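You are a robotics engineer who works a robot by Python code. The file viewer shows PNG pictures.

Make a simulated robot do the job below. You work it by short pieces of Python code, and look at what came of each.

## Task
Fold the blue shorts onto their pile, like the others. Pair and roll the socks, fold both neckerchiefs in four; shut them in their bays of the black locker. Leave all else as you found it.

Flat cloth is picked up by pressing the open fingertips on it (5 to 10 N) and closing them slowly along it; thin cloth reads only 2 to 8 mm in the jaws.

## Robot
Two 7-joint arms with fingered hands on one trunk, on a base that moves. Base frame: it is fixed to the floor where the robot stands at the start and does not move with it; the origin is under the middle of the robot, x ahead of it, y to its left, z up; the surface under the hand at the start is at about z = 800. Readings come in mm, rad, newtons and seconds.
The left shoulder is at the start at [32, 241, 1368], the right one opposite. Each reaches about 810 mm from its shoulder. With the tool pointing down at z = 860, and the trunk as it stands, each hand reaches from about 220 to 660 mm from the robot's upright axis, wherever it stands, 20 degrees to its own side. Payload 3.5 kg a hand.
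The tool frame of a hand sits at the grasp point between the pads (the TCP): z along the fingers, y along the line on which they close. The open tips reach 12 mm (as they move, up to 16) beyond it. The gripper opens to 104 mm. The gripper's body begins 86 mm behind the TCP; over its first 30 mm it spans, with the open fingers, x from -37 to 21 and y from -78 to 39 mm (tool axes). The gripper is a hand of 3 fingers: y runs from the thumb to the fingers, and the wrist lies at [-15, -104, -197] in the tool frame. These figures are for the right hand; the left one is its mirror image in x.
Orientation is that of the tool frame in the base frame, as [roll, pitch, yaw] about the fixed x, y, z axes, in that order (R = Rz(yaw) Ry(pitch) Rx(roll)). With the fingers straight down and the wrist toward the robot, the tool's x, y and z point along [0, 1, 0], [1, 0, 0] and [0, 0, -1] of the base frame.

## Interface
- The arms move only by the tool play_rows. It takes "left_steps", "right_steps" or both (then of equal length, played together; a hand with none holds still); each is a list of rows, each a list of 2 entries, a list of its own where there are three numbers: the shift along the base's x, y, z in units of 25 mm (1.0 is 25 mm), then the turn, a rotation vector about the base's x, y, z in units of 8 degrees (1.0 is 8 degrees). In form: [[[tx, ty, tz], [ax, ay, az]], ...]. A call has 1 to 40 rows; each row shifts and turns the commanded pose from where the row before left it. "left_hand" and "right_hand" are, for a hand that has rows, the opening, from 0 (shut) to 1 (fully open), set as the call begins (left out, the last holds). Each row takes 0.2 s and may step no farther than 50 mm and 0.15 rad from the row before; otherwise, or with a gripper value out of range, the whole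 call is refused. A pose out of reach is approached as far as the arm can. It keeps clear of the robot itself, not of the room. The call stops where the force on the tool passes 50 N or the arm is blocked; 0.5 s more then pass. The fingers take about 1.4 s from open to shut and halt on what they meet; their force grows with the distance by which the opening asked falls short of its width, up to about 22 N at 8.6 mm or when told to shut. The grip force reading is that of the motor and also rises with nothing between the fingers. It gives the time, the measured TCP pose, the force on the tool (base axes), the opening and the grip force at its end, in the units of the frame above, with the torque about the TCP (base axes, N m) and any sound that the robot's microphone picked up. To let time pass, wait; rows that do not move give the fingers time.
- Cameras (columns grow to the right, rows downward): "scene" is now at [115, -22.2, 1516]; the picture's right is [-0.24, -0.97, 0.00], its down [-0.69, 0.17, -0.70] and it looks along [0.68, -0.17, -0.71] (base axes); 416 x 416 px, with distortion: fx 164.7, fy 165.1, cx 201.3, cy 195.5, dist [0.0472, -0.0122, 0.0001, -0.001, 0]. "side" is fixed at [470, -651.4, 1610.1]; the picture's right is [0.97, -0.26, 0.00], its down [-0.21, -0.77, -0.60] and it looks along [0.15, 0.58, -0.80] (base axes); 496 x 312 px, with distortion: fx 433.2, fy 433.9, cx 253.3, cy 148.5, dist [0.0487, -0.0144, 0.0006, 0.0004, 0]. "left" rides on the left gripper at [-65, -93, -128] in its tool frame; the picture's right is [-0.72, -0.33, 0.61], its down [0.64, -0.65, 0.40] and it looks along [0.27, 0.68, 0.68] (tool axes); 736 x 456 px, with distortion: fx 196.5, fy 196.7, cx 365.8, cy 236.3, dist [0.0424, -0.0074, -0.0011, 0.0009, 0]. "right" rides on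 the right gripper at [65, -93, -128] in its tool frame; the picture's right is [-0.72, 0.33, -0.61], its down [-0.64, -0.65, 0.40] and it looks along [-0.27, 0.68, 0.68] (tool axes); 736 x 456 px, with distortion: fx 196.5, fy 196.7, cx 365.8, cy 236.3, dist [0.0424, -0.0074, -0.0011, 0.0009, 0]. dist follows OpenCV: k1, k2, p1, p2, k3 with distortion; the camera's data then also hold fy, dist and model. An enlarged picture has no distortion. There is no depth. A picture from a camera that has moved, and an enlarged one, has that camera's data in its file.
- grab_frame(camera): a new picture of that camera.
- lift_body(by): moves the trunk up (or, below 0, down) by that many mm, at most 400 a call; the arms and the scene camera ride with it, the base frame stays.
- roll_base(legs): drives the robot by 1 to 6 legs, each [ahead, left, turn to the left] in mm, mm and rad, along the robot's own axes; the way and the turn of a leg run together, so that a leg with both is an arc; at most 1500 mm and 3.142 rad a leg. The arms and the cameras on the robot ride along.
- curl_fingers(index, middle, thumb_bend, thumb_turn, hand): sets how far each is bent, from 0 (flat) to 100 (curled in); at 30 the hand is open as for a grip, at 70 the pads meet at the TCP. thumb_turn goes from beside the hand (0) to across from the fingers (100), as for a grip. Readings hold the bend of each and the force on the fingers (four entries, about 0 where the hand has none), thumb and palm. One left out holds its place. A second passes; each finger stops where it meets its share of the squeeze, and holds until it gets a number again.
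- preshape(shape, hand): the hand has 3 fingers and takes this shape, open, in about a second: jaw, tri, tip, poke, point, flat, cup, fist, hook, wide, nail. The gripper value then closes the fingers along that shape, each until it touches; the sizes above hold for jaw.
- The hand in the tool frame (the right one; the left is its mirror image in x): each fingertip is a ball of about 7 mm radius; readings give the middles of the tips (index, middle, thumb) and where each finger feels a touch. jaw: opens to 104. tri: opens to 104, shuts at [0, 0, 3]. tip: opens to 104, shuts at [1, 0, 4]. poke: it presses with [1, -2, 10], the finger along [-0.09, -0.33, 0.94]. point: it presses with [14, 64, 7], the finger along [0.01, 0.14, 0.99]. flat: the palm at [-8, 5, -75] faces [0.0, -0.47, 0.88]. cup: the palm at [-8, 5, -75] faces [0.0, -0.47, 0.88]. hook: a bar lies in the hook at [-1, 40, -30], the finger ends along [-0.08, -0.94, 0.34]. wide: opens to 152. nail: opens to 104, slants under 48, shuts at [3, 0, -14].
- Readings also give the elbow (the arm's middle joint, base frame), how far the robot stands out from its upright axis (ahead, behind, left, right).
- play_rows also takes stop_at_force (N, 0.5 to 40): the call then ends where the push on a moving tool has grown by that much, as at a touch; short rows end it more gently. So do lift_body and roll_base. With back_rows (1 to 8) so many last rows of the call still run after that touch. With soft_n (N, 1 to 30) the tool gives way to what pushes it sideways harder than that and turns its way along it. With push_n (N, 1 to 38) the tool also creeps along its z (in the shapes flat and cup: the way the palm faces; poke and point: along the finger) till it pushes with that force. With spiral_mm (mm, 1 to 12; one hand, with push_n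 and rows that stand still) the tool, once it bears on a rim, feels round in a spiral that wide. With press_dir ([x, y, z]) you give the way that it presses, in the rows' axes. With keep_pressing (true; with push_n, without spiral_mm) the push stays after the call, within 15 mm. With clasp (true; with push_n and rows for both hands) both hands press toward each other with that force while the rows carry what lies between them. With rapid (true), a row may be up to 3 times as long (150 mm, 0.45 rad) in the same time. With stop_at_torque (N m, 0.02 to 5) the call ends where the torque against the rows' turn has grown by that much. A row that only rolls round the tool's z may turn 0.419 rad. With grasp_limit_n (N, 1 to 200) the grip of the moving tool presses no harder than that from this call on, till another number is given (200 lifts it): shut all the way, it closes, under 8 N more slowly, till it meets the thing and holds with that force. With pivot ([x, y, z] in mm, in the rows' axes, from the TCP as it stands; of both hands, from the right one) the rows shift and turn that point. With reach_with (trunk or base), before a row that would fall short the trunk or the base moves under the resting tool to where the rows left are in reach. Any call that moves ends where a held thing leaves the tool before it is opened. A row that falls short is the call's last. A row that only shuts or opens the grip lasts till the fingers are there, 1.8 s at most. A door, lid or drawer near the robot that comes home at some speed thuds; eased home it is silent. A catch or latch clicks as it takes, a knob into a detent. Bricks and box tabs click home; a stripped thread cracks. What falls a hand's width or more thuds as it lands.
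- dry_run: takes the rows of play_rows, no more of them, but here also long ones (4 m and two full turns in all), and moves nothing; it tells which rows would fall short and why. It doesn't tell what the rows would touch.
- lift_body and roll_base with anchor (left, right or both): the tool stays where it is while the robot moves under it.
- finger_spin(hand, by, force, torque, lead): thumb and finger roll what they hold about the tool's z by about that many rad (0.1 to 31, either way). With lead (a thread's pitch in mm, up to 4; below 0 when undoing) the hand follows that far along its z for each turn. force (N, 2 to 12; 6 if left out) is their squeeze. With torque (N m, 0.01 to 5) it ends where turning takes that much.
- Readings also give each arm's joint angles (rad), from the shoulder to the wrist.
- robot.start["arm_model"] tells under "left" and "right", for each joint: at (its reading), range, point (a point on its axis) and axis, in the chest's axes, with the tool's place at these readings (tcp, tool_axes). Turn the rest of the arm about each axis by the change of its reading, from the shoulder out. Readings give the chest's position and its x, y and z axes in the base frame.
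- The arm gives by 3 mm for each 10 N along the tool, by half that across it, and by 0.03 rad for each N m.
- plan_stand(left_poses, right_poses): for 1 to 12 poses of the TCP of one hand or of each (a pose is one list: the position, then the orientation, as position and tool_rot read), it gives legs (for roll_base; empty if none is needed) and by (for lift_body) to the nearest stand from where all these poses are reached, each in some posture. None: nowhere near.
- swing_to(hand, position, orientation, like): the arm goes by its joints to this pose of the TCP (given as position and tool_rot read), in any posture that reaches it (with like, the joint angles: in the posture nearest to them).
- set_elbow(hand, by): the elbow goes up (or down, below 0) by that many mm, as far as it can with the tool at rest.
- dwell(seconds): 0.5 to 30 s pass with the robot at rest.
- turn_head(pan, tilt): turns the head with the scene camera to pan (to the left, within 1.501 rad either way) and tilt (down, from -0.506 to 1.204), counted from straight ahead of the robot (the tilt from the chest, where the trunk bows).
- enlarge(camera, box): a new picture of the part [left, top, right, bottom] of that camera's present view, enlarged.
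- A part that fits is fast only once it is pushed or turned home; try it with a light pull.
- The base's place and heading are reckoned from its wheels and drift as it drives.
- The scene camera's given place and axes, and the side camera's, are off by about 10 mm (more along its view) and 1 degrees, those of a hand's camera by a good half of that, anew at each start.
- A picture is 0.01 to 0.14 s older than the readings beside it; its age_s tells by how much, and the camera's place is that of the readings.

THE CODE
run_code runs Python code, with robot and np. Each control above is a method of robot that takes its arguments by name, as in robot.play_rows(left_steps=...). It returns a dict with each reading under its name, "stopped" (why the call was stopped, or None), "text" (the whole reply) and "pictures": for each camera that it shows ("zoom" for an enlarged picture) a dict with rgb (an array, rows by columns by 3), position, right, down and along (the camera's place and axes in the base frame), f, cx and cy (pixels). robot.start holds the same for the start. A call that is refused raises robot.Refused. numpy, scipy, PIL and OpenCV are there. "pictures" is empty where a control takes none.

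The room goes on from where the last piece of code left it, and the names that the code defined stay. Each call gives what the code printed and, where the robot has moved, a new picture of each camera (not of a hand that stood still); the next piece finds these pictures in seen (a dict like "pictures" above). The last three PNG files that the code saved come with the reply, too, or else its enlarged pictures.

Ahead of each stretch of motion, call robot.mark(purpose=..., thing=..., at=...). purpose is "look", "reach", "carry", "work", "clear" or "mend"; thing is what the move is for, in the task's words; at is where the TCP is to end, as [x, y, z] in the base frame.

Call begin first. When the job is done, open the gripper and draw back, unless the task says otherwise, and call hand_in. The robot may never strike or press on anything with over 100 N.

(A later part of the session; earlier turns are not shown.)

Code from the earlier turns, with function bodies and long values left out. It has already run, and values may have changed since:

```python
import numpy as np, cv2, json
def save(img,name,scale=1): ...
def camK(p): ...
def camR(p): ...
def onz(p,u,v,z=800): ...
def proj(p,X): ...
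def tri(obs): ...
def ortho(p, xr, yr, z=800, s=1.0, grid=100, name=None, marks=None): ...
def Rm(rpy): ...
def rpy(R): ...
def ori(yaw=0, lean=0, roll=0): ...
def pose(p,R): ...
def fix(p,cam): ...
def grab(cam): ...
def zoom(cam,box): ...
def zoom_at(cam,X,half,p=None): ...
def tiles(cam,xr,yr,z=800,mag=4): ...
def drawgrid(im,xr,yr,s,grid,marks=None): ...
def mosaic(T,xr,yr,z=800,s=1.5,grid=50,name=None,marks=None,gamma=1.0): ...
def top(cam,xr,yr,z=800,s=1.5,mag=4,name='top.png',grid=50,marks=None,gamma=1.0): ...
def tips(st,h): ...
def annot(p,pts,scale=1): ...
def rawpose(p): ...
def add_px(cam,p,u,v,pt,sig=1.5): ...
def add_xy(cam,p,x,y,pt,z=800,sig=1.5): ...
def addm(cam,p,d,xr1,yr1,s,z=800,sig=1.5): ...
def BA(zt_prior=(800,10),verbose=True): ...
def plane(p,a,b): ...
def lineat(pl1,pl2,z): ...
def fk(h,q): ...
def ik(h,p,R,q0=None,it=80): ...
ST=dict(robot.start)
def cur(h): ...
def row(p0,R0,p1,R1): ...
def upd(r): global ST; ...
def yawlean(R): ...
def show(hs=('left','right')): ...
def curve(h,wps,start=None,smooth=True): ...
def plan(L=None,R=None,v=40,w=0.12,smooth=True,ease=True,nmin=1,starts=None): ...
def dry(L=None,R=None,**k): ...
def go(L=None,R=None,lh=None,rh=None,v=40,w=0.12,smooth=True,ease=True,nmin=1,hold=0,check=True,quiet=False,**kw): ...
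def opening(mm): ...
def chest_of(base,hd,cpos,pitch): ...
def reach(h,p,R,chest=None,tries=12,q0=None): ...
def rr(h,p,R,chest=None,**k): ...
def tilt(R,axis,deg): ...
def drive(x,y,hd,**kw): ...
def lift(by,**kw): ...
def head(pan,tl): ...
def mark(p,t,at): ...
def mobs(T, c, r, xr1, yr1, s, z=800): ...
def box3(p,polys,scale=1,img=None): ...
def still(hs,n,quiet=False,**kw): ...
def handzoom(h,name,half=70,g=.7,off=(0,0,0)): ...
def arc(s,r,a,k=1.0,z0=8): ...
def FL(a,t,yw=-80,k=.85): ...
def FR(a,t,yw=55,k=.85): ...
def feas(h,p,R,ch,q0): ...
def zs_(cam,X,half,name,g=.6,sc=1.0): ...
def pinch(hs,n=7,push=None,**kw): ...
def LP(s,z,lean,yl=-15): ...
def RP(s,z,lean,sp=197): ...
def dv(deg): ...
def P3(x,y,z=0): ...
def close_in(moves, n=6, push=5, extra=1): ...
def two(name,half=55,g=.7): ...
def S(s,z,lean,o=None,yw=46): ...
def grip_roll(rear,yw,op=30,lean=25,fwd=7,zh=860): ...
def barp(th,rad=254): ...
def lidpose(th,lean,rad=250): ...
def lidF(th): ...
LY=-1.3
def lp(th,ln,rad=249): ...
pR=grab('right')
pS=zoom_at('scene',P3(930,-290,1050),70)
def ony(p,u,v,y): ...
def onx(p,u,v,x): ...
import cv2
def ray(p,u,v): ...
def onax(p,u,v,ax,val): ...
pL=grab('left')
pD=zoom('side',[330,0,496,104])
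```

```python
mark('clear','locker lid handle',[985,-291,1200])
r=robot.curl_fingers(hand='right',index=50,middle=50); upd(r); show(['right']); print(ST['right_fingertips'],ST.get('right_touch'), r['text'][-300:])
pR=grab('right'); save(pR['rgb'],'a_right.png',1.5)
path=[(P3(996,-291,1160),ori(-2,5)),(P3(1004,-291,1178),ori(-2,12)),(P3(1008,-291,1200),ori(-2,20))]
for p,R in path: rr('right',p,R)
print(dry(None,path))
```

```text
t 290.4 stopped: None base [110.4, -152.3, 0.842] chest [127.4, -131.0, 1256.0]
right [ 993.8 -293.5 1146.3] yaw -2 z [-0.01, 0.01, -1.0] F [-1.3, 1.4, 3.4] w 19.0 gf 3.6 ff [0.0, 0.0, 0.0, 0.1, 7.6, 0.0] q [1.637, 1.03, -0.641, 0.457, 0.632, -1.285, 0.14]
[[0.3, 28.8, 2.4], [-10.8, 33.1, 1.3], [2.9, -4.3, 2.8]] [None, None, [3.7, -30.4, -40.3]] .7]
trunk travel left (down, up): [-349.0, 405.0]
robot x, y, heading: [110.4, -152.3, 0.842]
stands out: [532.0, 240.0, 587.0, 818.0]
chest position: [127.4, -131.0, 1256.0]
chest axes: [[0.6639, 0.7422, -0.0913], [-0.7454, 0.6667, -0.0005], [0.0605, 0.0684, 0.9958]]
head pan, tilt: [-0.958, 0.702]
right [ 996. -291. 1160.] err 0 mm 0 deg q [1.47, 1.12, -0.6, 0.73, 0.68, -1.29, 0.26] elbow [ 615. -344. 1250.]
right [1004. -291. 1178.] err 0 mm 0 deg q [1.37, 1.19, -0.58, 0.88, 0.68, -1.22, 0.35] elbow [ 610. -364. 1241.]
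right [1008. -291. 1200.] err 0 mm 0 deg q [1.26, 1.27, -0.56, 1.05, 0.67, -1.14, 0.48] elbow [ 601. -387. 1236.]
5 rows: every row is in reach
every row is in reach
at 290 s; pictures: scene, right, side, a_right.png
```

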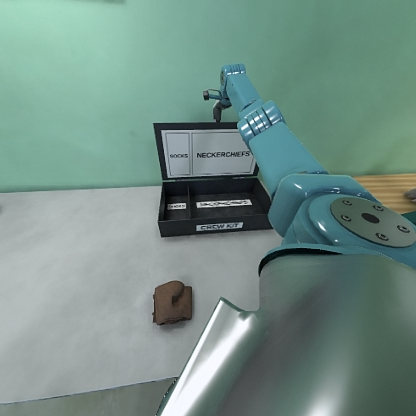

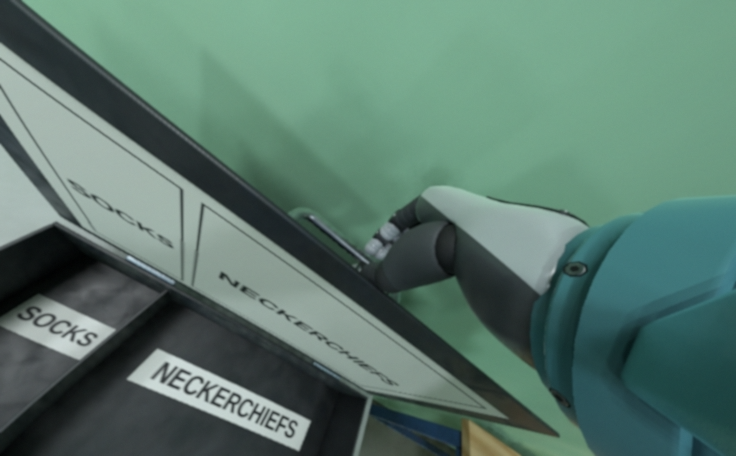

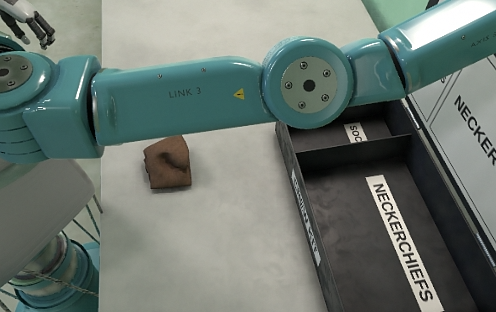

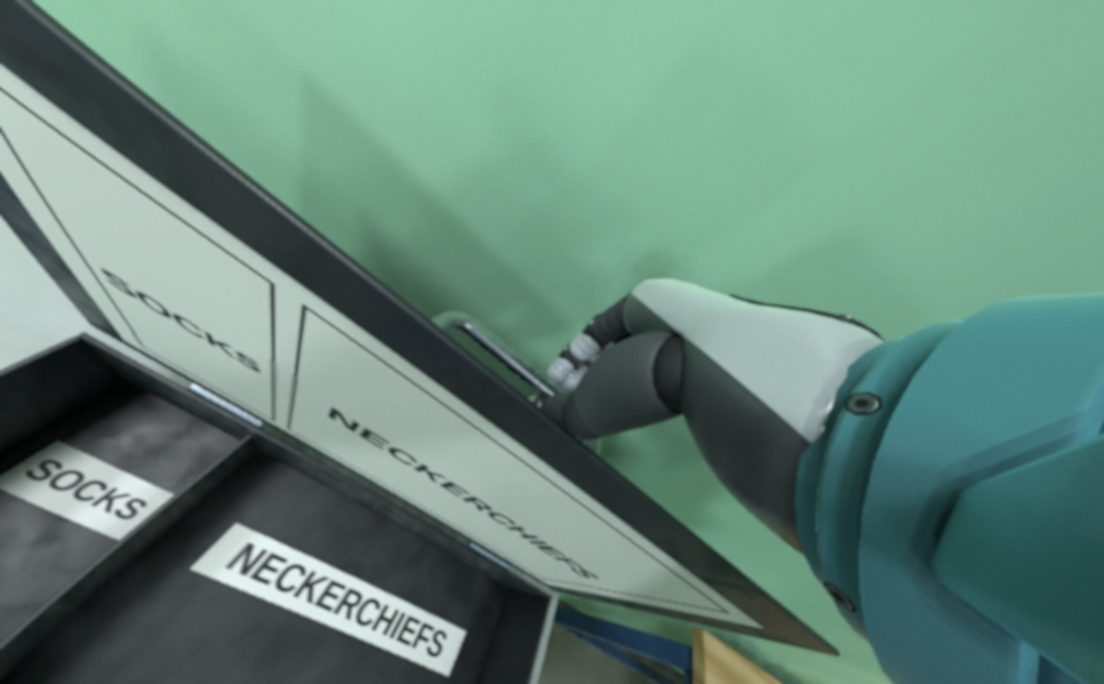

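```python
go(R=path,v=8,stop_at_force=14,hold=1)
print(ST['right_fingertips'],ST.get('right_touch'))
print([l for l in ST['text'].split('\n') if 'sound' in l.lower()])
pR=grab('right'); save(pR['rgb'],'a_right.png',1.5)
pS=zoom_at('scene',P3(930,-290,1050),70); save(pS['rgb'],'a_scene.png',2)
```

```text
t 293.1 stopped: None base [110.4, -152.3, 0.842] chest [127.9, -131.1, 1255.9]
right [1008.1 -290.6 1198.2] yaw -2 z [0.34, -0.02, -0.94] F [-0.9, 0.2, 0.1] w 19.5 gf 0.1 ff [0.0, 0.0, 0.0, 0.0, 0.0, 0.0] q [1.258, 1.274, -0.565, 1.058, 0.67, -1.141, 0.489]
["right joints allow a turn about the tool's z of: [1.047, -0.698]"]
[[6.5, 33.0, 3.9], [-11.8, 33.3, 4.0], [2.8, -1.2, 2.2]] [None, None, [3.7, -30.4, -40.3]]
[]
at 293 s; pictures: scene, right, side, a_right.png, a_scene.png
```

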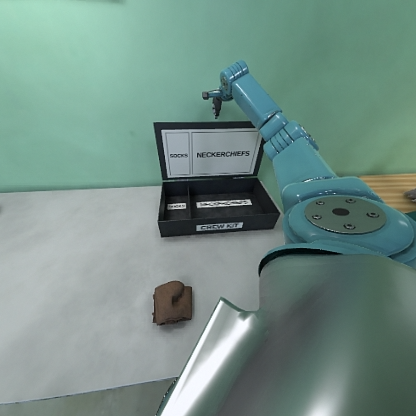

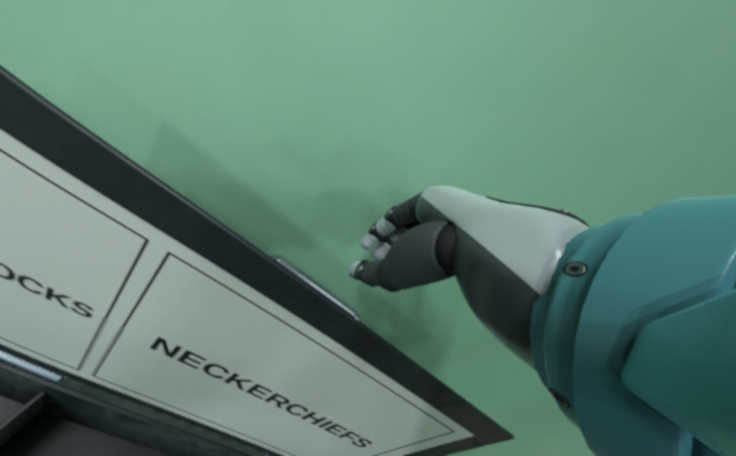

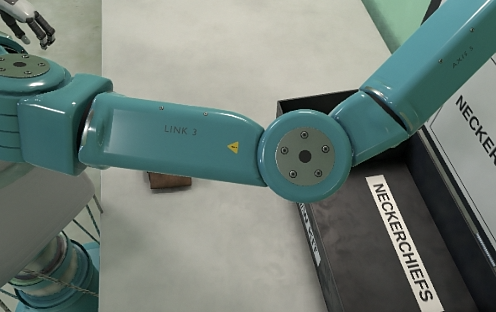

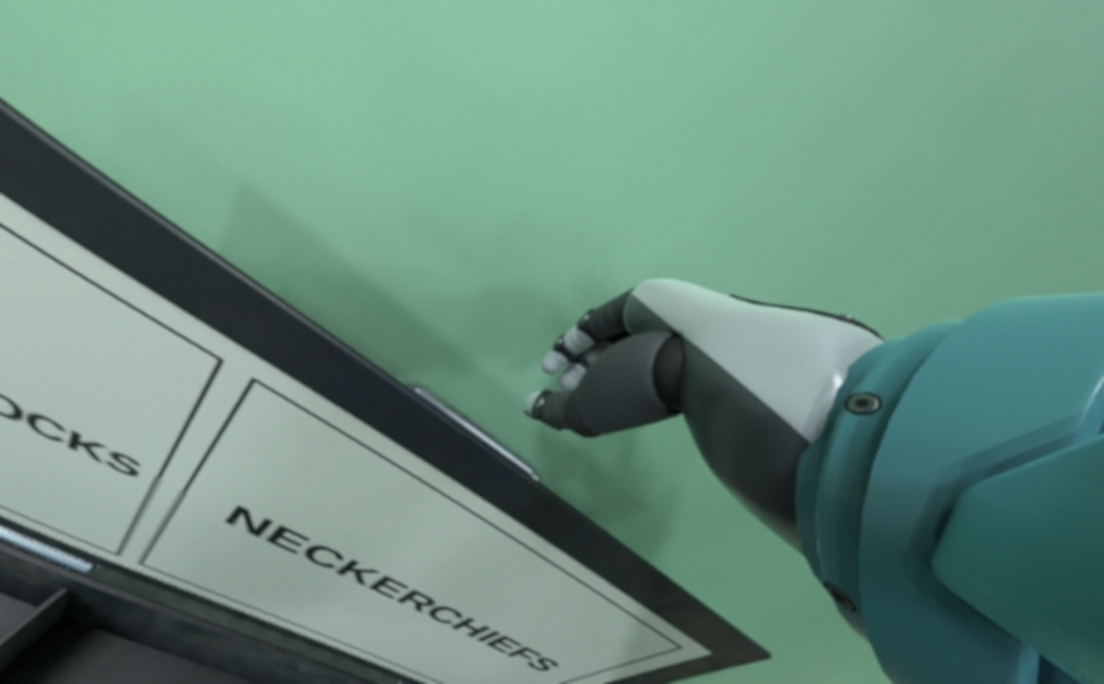

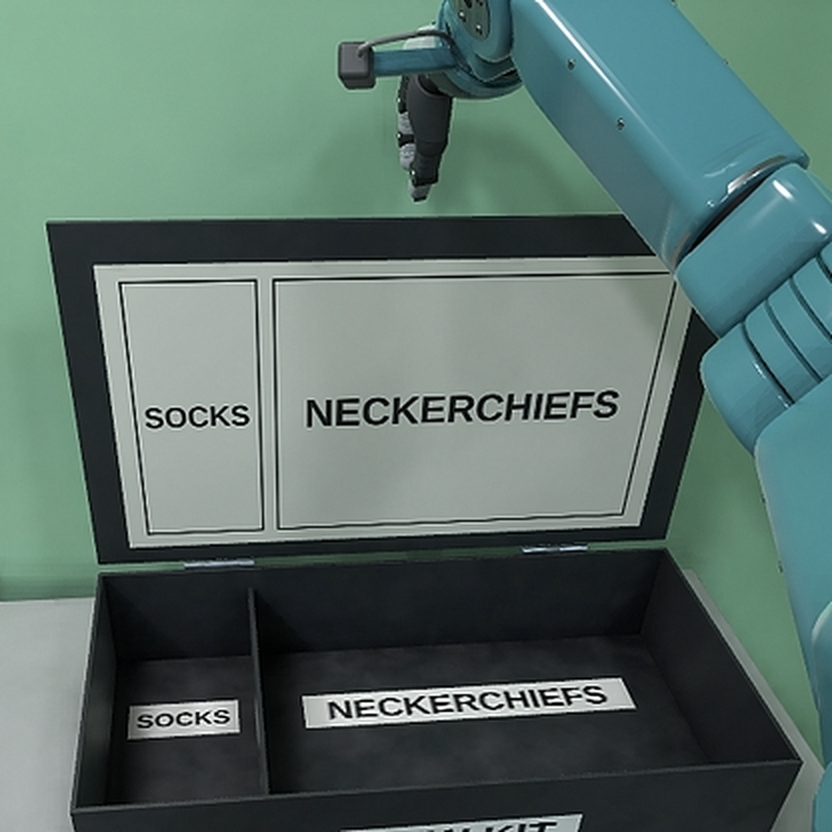

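```python
print('lidR',np.round(onax(pR,771/1.5,656/1.5,1,-535)),'lidL',np.round(onax(pS,47/2,221/2,2,1184)))
lidref=pS
pS=zoom_at('scene',P3(435,-110,820),30); save(pS['rgb'],'a_scene.png',2)
pL=zoom_at('left',P3(435,-110,820),32); save(pL['rgb'],'a_left.png',1.3)
top('scene',(330,560),(-230,0),z=812,s=0.35,mag=4,name='top.png',grid=20,gamma=0.7)
```

```text
lidR [ 962. -535. 1181.] lidL [ 970.  -29. 1184.]
at 293 s; pictures: a_scene.png, a_left.png, top.png
```

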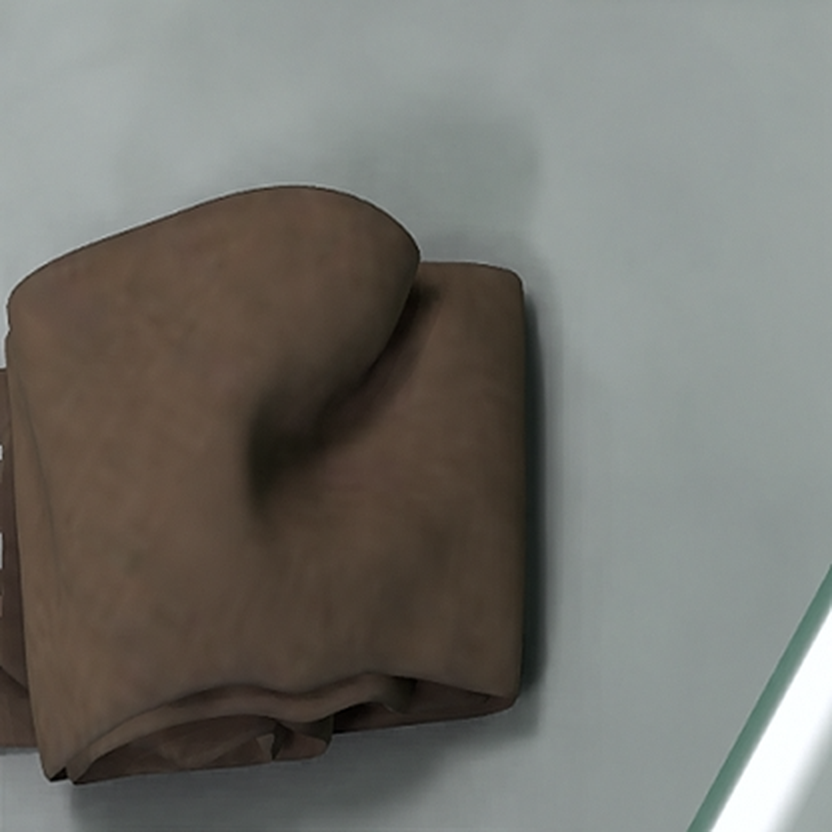

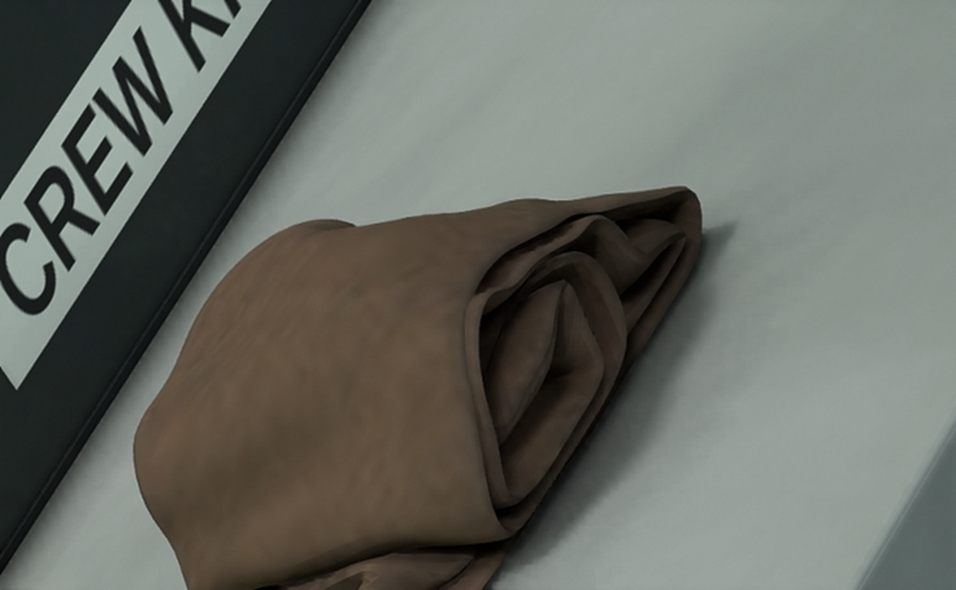

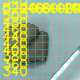

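```python
top('scene',(340,540),(-180,20),z=808,s=4,mag=5,name='top.png',grid=20,gamma=0.7)
pS=zoom_at('scene',P3(435,-85,820),32); save(pS['rgb'],'a_scene.png',2)
pL=zoom_at('left',P3(435,-85,820),36); save(pL['rgb'],'a_left.png',1.3)
```

```text
at 293 s; pictures: top.png, a_scene.png, a_left.png
```

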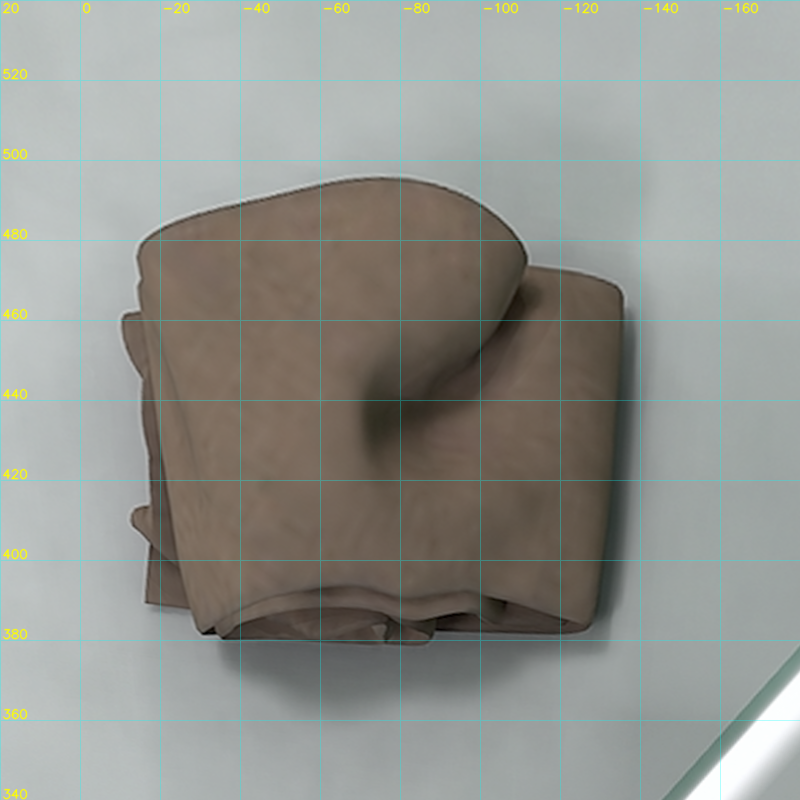

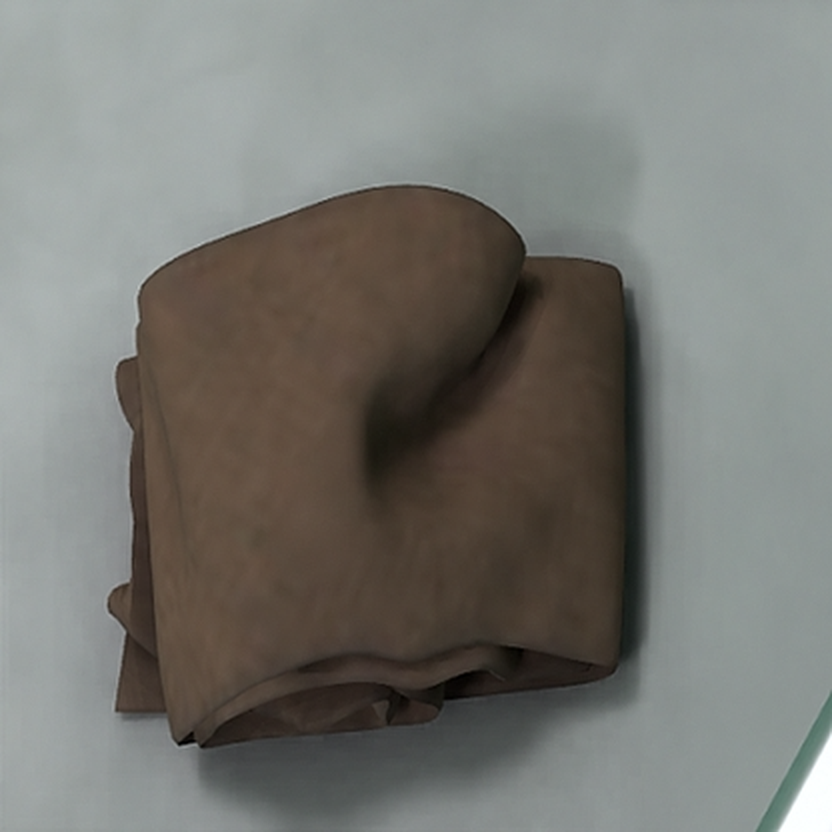

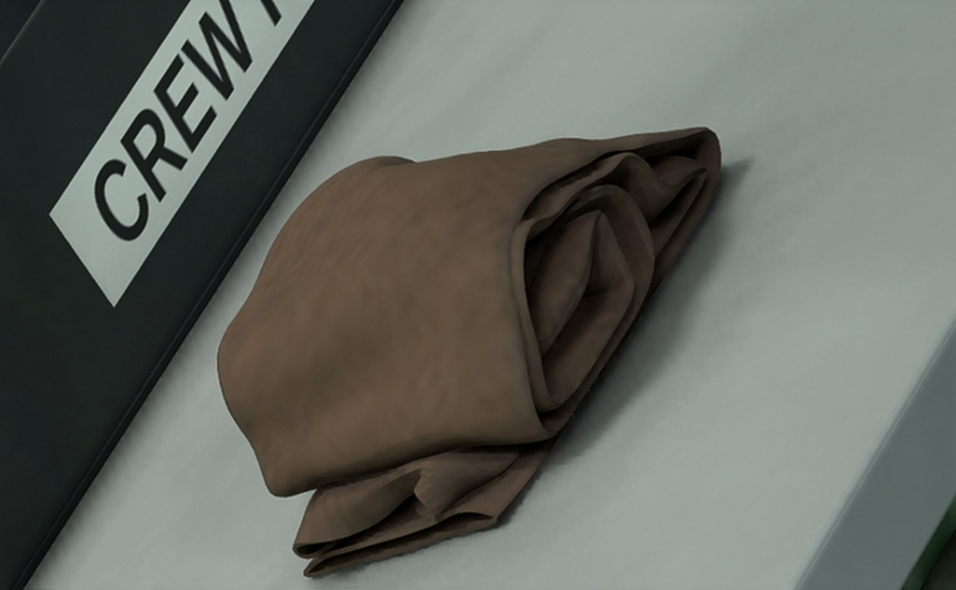

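```python
s=2;l=1.3
for n,a,b in (('cuff near',(117,711),(497,524)),('cuff far',(122,361),(305,575)),('rear near',(614,668),(716,140)),('front near',(180,742),(552,436)),('front far',(142,300),(272,494)),('core rear',(440,705),(651,255)),('top near',(330,660),(515,228)),('heel',(520,260),(385,157))):
    print(n,tri([(pS,a[0]/s,a[1]/s),(pL,b[0]/l,b[1]/l)]))
print(onz(pL,497/l,524/l,804),onz(pL,305/l,575/l,804),onz(pS,117/s,711/s,804))
```

```text
cuff near (array([392.5, -14.1, 800.5]), [2.1, 2.1])
cuff far (array([462.9, -10.5, 805.8]), [1.3, 1.3])
rear near (array([ 384.1, -126.6,  808.9]), [1.4, 1.4])
front near (array([382. , -30.8, 807.1]), [0.5, 0.5])
front far (array([467.8, -18.9, 825.3]), [0.0, 0.0])
core rear (array([382. , -87.5, 809. ]), [1.4, 1.4])
top near (array([388.7, -64. , 838.5]), [4.9, 4.9])
heel (array([ 460.1, -109.2,  849. ]), [4.2, 4.2])
[388.9  -8.2 804. ] [468.8 -13.4 804. ] [389.9 -16.2 804. ]
at 293 s; pictures: none, as the robot has not moved
```

```python
for p,R in [(P3(428,-73,830),ori(90,15)),(P3(428,-70,868),ori(90,-15)),(P3(428,-38,842),ori(90,-55)),(P3(428,-10,850),ori(90,-50)),(P3(790,-85,825),ori(LY,0)),(P3(790,-85,960),ori(LY,0))]: rr('right',p,R)
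mark('reach','socks',[428,-75,872])
go(R=[(P3(990,-290,1226),ori(-2,22)),(P3(900,-270,1222),ori(6,20))],v=35,ease=False,quiet=True)
go(R=[(P3(640,-170,1060),ori(50,16)),(P3(450,-85,915),ori(86,15)),(P3(428,-75,876),ori(90,15))],rh=opening(42),v=45,w=.14)
zs_('right',P3(428,-70,825),110,'a_right.png',0.6,1.3)
zs_('left',P3(428,-70,830),36,'a_left.png',0.6,1.3)
print(tips(ST,'right'))
```

```text
right [428. -73. 830.] err 0 mm 0 deg q [1.09, 1.21, -2.21, 2.29, -0.76, -0.65, 1.71] elbow [ 590. -385. 1169.]
right [428. -70. 868.] err 0 mm 0 deg q [0.46, 1.0, -1.02, 2.41, 0.63, -1.29, 0.5] elbow [ 554. -377. 1089.]
right [428. -38. 842.] err 0 mm 0 deg q [0.78, 0.44, -1.16, 1.73, 0.92, -1.93, 0.39] elbow [ 524. -204. 1042.]
right [428. -10. 850.] err 0 mm 0 deg q [0.81, 0.41, -1.14, 1.73, 0.9, -1.89, 0.39] elbow [ 525. -194. 1046.]
right [790. -85. 825.] err 0 mm 0 deg q [0.63, 0.93, -0.84, 1.48, 0.39, -1.2, 1.44] elbow [ 570. -342. 1096.]
right [790. -85. 960.] err 0 mm 0 deg q [0.78, 1.08, -0.74, 1.74, 0.58, -1.5, 1.34] elbow [ 591. -361. 1146.]
Traceback (most recent call last):
  File "code125", line 4, in <module>
    go(R=[(P3(640,-170,1060),ori(50,16)),(P3(450,-85,915),ori(86,15)),(P3(428,-75,876),ori(90,15))],rh=opening(42),v=45,w=.14)
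    ~~^^^^^^^^^^^^^^^^^^^^^^^^^^^^^^^^^^^^^^^^^^^^^^^^^^^^^^^^^^^^^^^^^^^^^^^^^^^^^^^^^^^^^^^^^^^^^^^^^^^^^^^^^^^^^^^^^^^^^^^^
  File "code14", line 64, in go
    if 'would fall short' in t or 'refus' in t: raise RuntimeError('not run: '+t)
                                                ^^^^^^^^^^^^^^^^^^^^^^^^^^^^^^^^^
RuntimeError: not run: right hand would fall short: row 9, 10, 11, 12, 13 (row 9: joint 4 at its end (1 is at the shoulder); short by 21.0 mm and 0.052 rad; another posture of the arm reaches the last pose; with reach_with the robot looks for a place from which the rows are in reach)
right fingertips at the last pose, as now bent (base frame): [[424.0, -42.0, 878.0], [441.0, -42.0, 878.0], [427.0, -75.0, 871.0]]
at 294 s; pictures: scene, right, side
```

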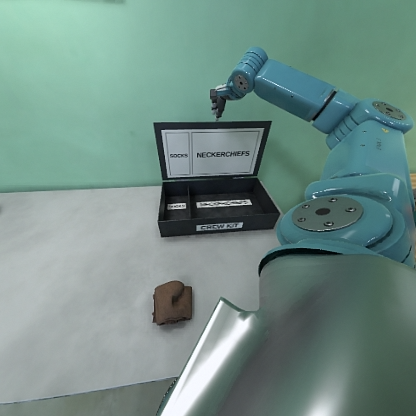

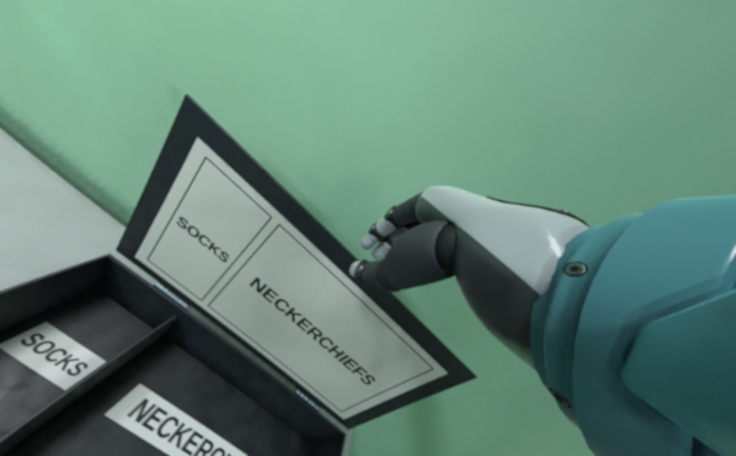

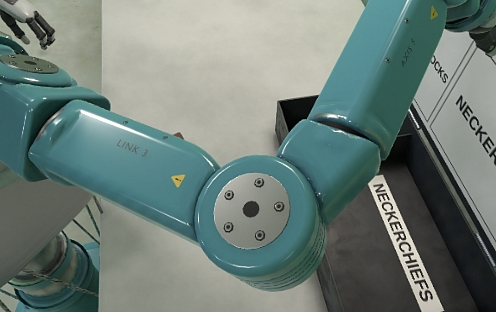

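```python
cands={
'A':[(P3(700,-150,1040),ori(35,10)),(P3(540,-70,915),ori(70,8)),(P3(432,-70,866),ori(90,10)),(P3(428,-73,830),ori(90,14))],
'B':[(P3(700,-120,1020),ori(35,5)),(P3(540,-50,900),ori(70,0)),(P3(432,-66,864),ori(90,5)),(P3(428,-73,830),ori(90,14))]}
for k,c in cands.items():
    print(k); dry(None,c+[(P3(428,-73,850),ori(90,10)),(P3(428,-70,868),ori(90,-15)),(P3(428,-38,842),ori(90,-55))])
```

```text
A
29 rows: every row is in reach
B
30 rows: every row is in reach
at 294 s; pictures: scene, side
```

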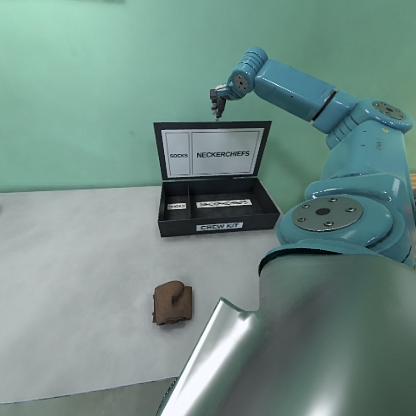

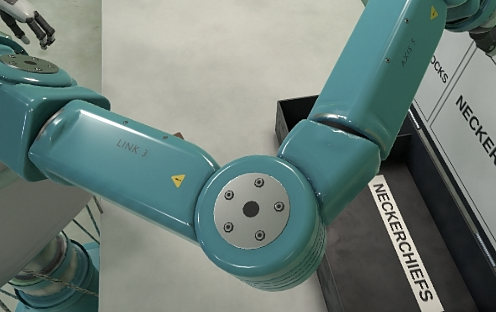

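```python
go(R=[(P3(700,-150,1040),ori(35,10)),(P3(540,-70,918),ori(70,8)),(P3(429,-71,868),ori(90,11))],rh=opening(44),v=45,w=.14)
pR=zoom_at('right',P3(428,-70,825),110); save(pR['rgb'],'a_right.png',1.3)
pL=zoom_at('left',P3(428,-70,840),36); save(pL['rgb'],'a_left.png',1.3)
T=tips(ST,'right'); print(T); print(np.array(proj(pL,T))*1.3, np.array(proj(pR,T))*1.3)
print(np.array(proj(pR,[[392,-12,803],[384,-127,809],[382,-31,807],[382,-87,809]]))*1.3)
```

```text
t 298.0 stopped: None base [110.4, -152.3, 0.842] chest [128.8, -131.8, 1255.2]
right [428.8 -71.4 865.9] yaw 90 z [-0.0, 0.19, -0.98] F [0.6, 0.2, 0.6] w 41.8 gf 0.1 ff [0.1, 0.0, 0.1, 0.0, 0.0, 0.0] q [0.515, 1.318, -1.433, 2.431, -0.175, -0.593, 1.08]
["right joints allow a turn about the tool's z of: [0.524, -0.349]"]
[[421.9 -41.3 867.9]
 [438.9 -42.2 866.9]
 [428.4 -99.8 857.1]]
[[377.2 260.1]
 [337.4 286.6]
 [497.2 133.9]] [[555.8 184.8]
 [586.  216.4]
 [506.2 334.2]]
[[427.9 177. ]
 [254.5 384.1]
 [396.9 182.7]
 [326.8 276.3]]
at 298 s; pictures: scene, right, side, a_right.png, a_left.png
```

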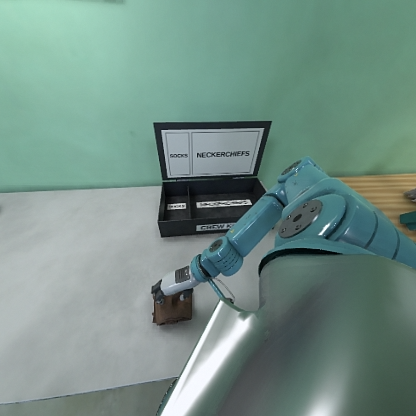

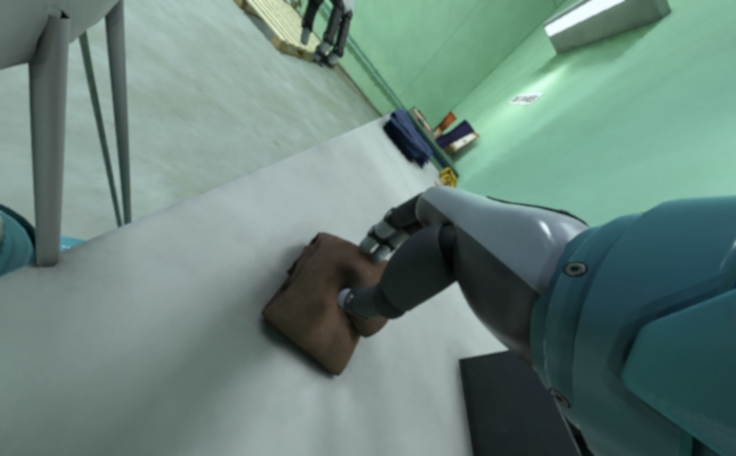

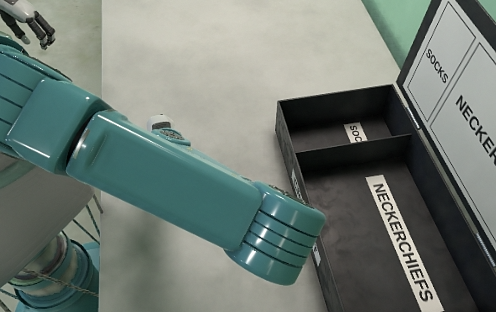

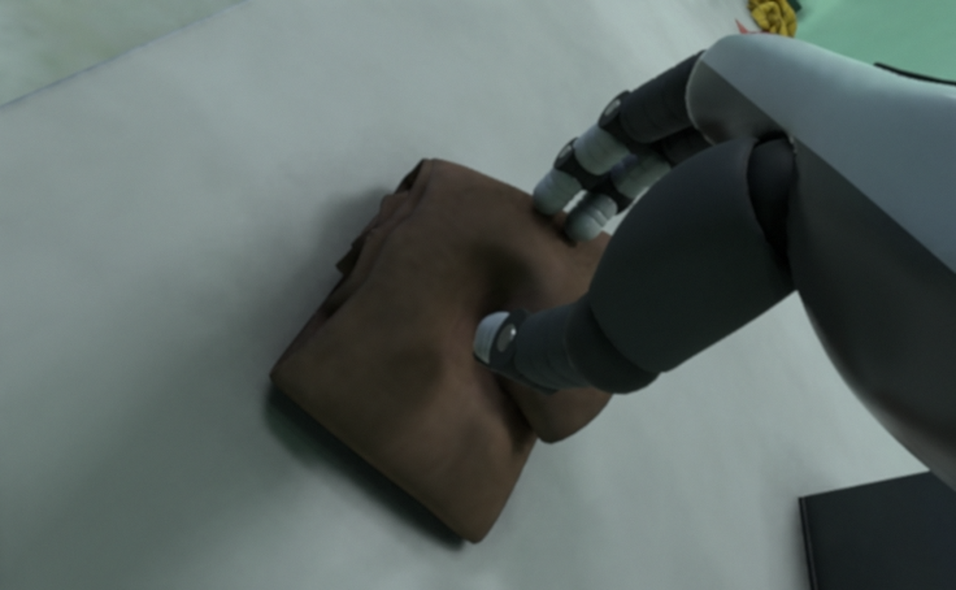

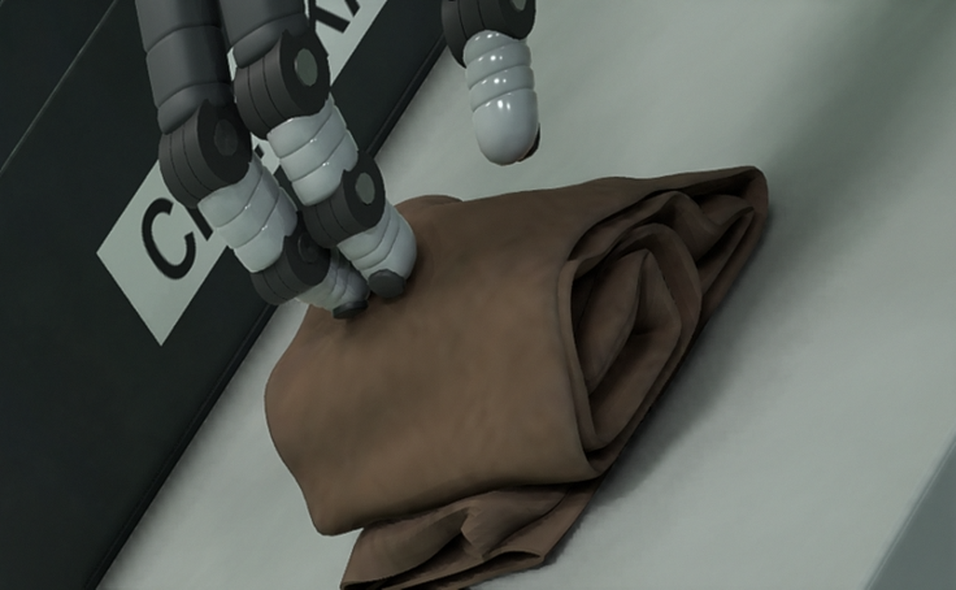

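```python
mark('reach','socks',[429,-70,830])
go(R=[(P3(429,-70,830),ori(90,14))],v=12,quiet=True)
print(ST['right_ft_force'])
go(R=[(P3(429,-68,830),ori(90,14))],rh=opening(2),nmin=6,grasp_limit_n=10)
pR=zoom_at('right',P3(428,-70,825),110); save(pR['rgb'],'a_right.png',1.3)
pL=zoom_at('left',P3(428,-70,830),36); save(pL['rgb'],'a_left.png',1.3)
zs_('scene',P3(428,-70,825),36,'a_scene.png',0.6,2)
print(tips(ST,'right'))
```

```text
[-0.4, 0.4, 1.2]
t 301.1 stopped: None base [110.4, -152.3, 0.842] chest [129.2, -130.4, 1255.6]
right [429.2 -66.5 831.3] yaw 90 z [0.0, 0.24, -0.97] F [-0.3, 0.0, 1.9] w 0.0 gf 0.0 ff [0.0, 0.0, 0.0, 0.1, 0.1, 0.1] q [0.435, 1.257, -1.436, 2.302, -0.433, -0.517, 1.257]
["right joints allow a turn about the tool's z of: [2.269, -0.873]"]
[[422.1 -58.6 828.5]
 [440.2 -57.9 827.9]
 [429.1 -80.3 823.6]]
at 302 s; pictures: scene, right, side, a_right.png, a_left.png, a_scene.png
```

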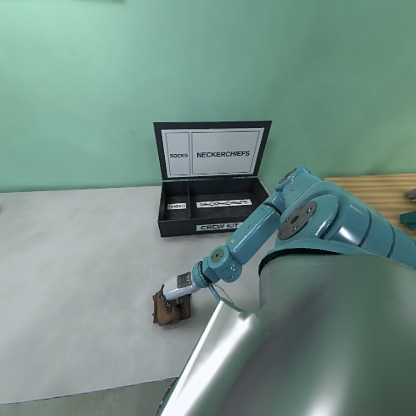

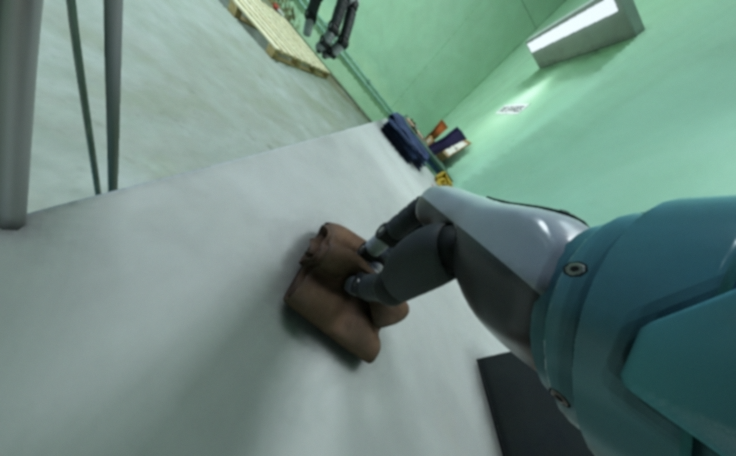

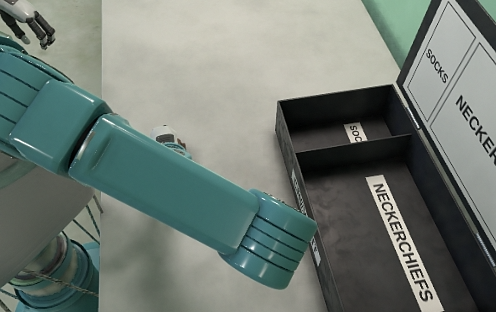

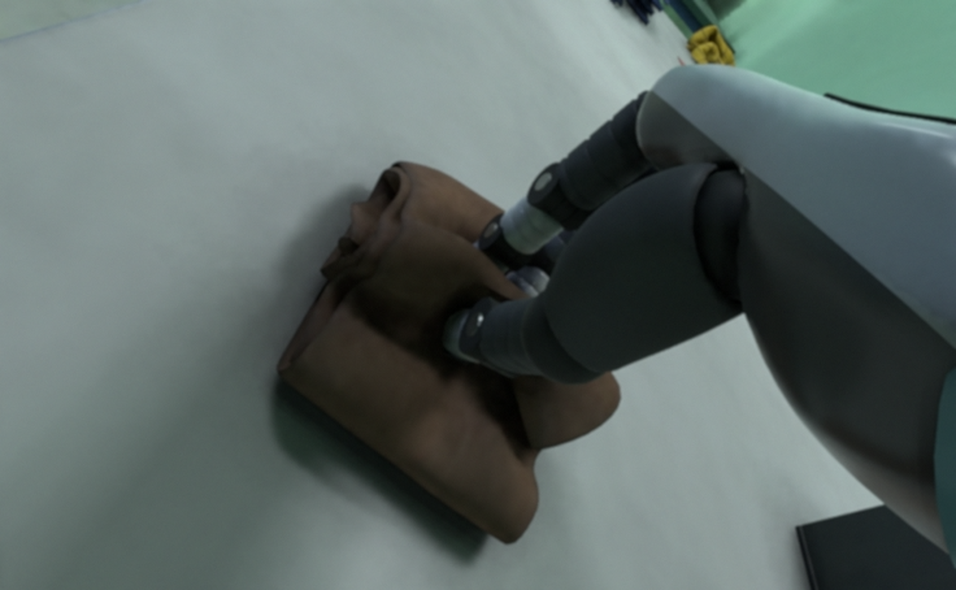

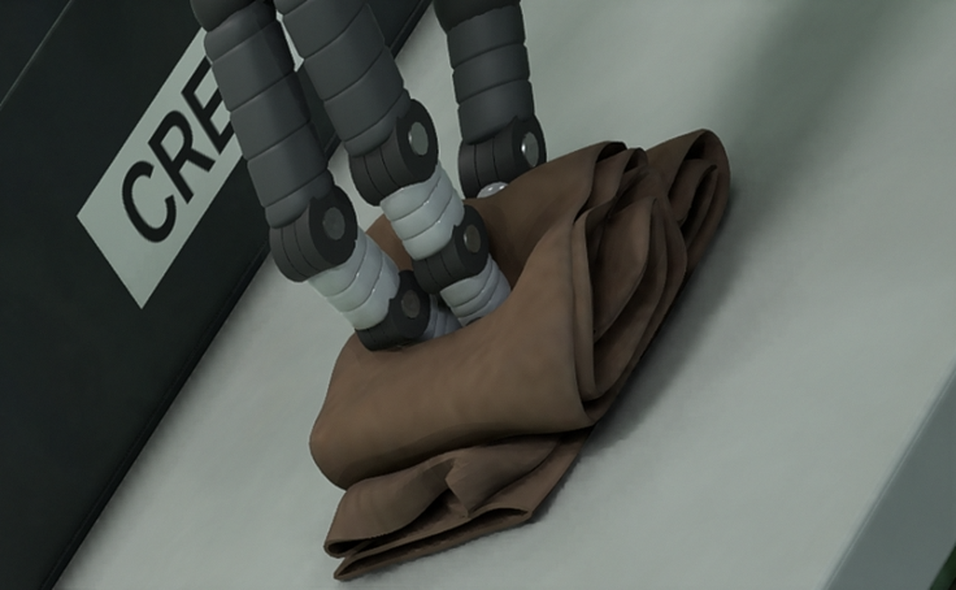

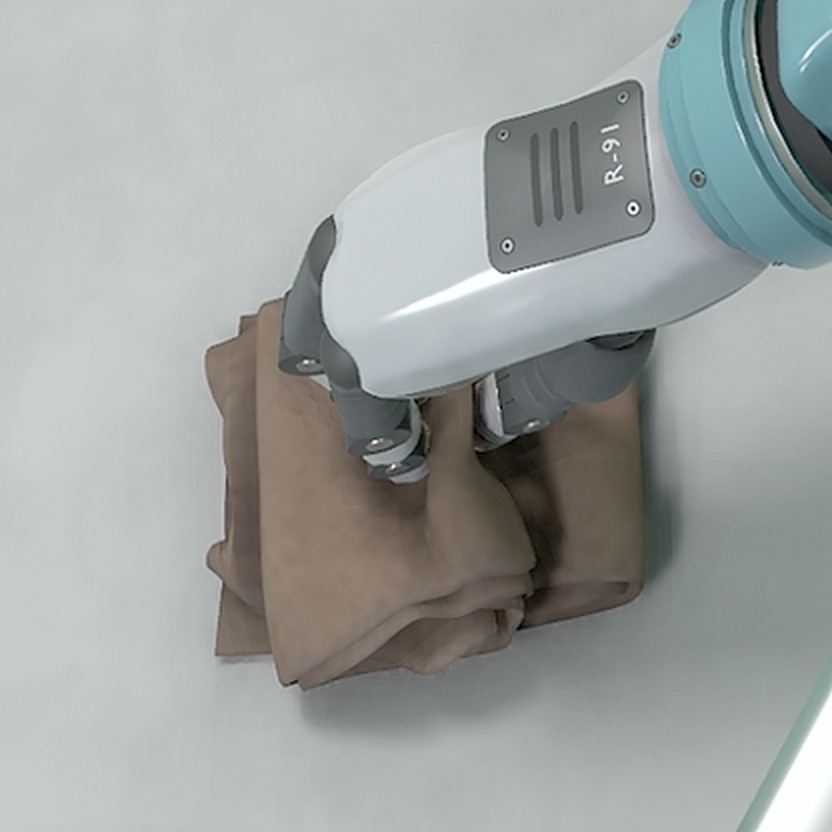

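```python
print(ST['text'][:1500])
```

```text
t: 301.1
left_position: [148.5, 317.4, 879.8]
left_tool_rot: [3.106, 0.0, 1.073]
left_ft_force: [-0.7, -0.1, 0.9]
left_ft_torque: [0.0, -0.02, -0.02]
left_grip_width: 36.1
left_grip_force: 0.0
left_shape: jaw
left_bend: [56.0, 56.0, 56.0, 100.0]
left_finger forces: [0.0, 0.0, 0.0, 0.0, 0.0, 0.0]
left_fingertips: [[-6.6, 24.5, 4.1], [10.7, 26.0, 3.8], [0.2, -25.8, 3.1]]
left_joint angles: [0.986, 1.272, -1.372, 1.847, 1.895, -0.761, -1.103]
left_elbow: [-184.7, 300.9, 1185.3]
right_position: [429.2, -66.5, 831.3]
right_tool_rot: [2.902, 0.002, -3.14]
right_ft_force: [-0.3, 0.0, 1.9]
right_ft_torque: [0.01, 0.03, 0.02]
right_grip_width: 0.0
right_grip_force: 0.0
right_shape: jaw
right_bend: [66.0, 69.0, 68.0, 100.0]
right_finger forces: [0.0, 0.0, 0.0, 0.1, 0.1, 0.1]
right_fingertips: [[7.1, 7.0, 4.6], [-11.0, 7.5, 5.4], [0.1, -15.2, 4.2]]
right_joint angles: [0.435, 1.257, -1.436, 2.302, -0.433, -0.517, 1.257]
right_elbow: [558.4, -429.9, 1140.3]
right joints allow a turn about the tool's z of: [2.269, -0.873]
trunk travel left (down, up): [-349.0, 405.0]
robot x, y, heading: [110.4, -152.3, 0.842]
stands out: [424.0, 240.0, 586.0, 583.0]
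chest position: [129.2, -130.4, 1255.6]
chest axes: [[0.6638, 0.7422, -0.0917], [-0.7454, 0.6666, -0.0001], [0.0611, 0.0684, 0.9958]]
head pan, tilt: [-0.958, 0.702]
at 302 s; pictures: none, as the robot has not moved
```

```python
mark('work','socks (wind the roll tight)',[429,-64,866])
still(['right'],2,right_hand=0.0,grasp_limit_n=10)
print(ST['right_fingertips'])
if ST['right_grip_force']>4:
    go(R=[(P3(429,-69,851),ori(90,10)),(P3(429,-70,868),ori(90,-14)),(P3(429,-62,864),ori(90,-38))],v=13,w=.1)
pR=zoom_at('right',P3(428,-70,835),110); save(pR['rgb'],'a_right.png',1.3)
pL=zoom_at('left',P3(428,-70,835),36); save(pL['rgb'],'a_left.png',1.3)
zs_('scene',P3(428,-70,830),36,'a_scene.png',0.6,2)
print(tips(ST,'right'))
```

```text
t 302.9 stopped: None base [110.4, -152.3, 0.842] chest [129.3, -130.4, 1255.6]
right [429.5 -66.5 831.3] yaw 90 z [0.0, 0.24, -0.97] F [-0.6, 0.8, 0.7] w 0.0 gf 10.0 ff [0.0, 0.0, 0.0, 0.0, 0.1, 0.0] q [0.435, 1.257, -1.436, 2.302, -0.433, -0.517, 1.257]
["right joints allow a turn about the tool's z of: [2.269, -0.873]"]
[[7.3, 4.6, 4.7], [-10.5, 4.6, 4.8], [0.5, -15.4, 4.3]]
t 305.8 stopped: None base [110.4, -152.3, 0.842] chest [128.2, -131.4, 1254.5]
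right [429.4 -65.2 864.1] yaw 90 z [-0.01, -0.61, -0.79] F [-0.6, 0.5, -0.7] w 0.0 gf 10.0 ff [0.0, 0.0, 0.0, 0.0, 0.1, 0.0] q [1.082, 0.782, -1.552, 2.147, 1.023, -1.48, 0.66]
["right joints allow a turn about the tool's z of: [2.443, -3.491]"]
[[422.2 -64.2 858.3]
 [439.9 -63.8 858.4]
 [428.9 -80.  870.1]]
at 306 s; pictures: scene, right, side, a_right.png, a_left.png, a_scene.png
```

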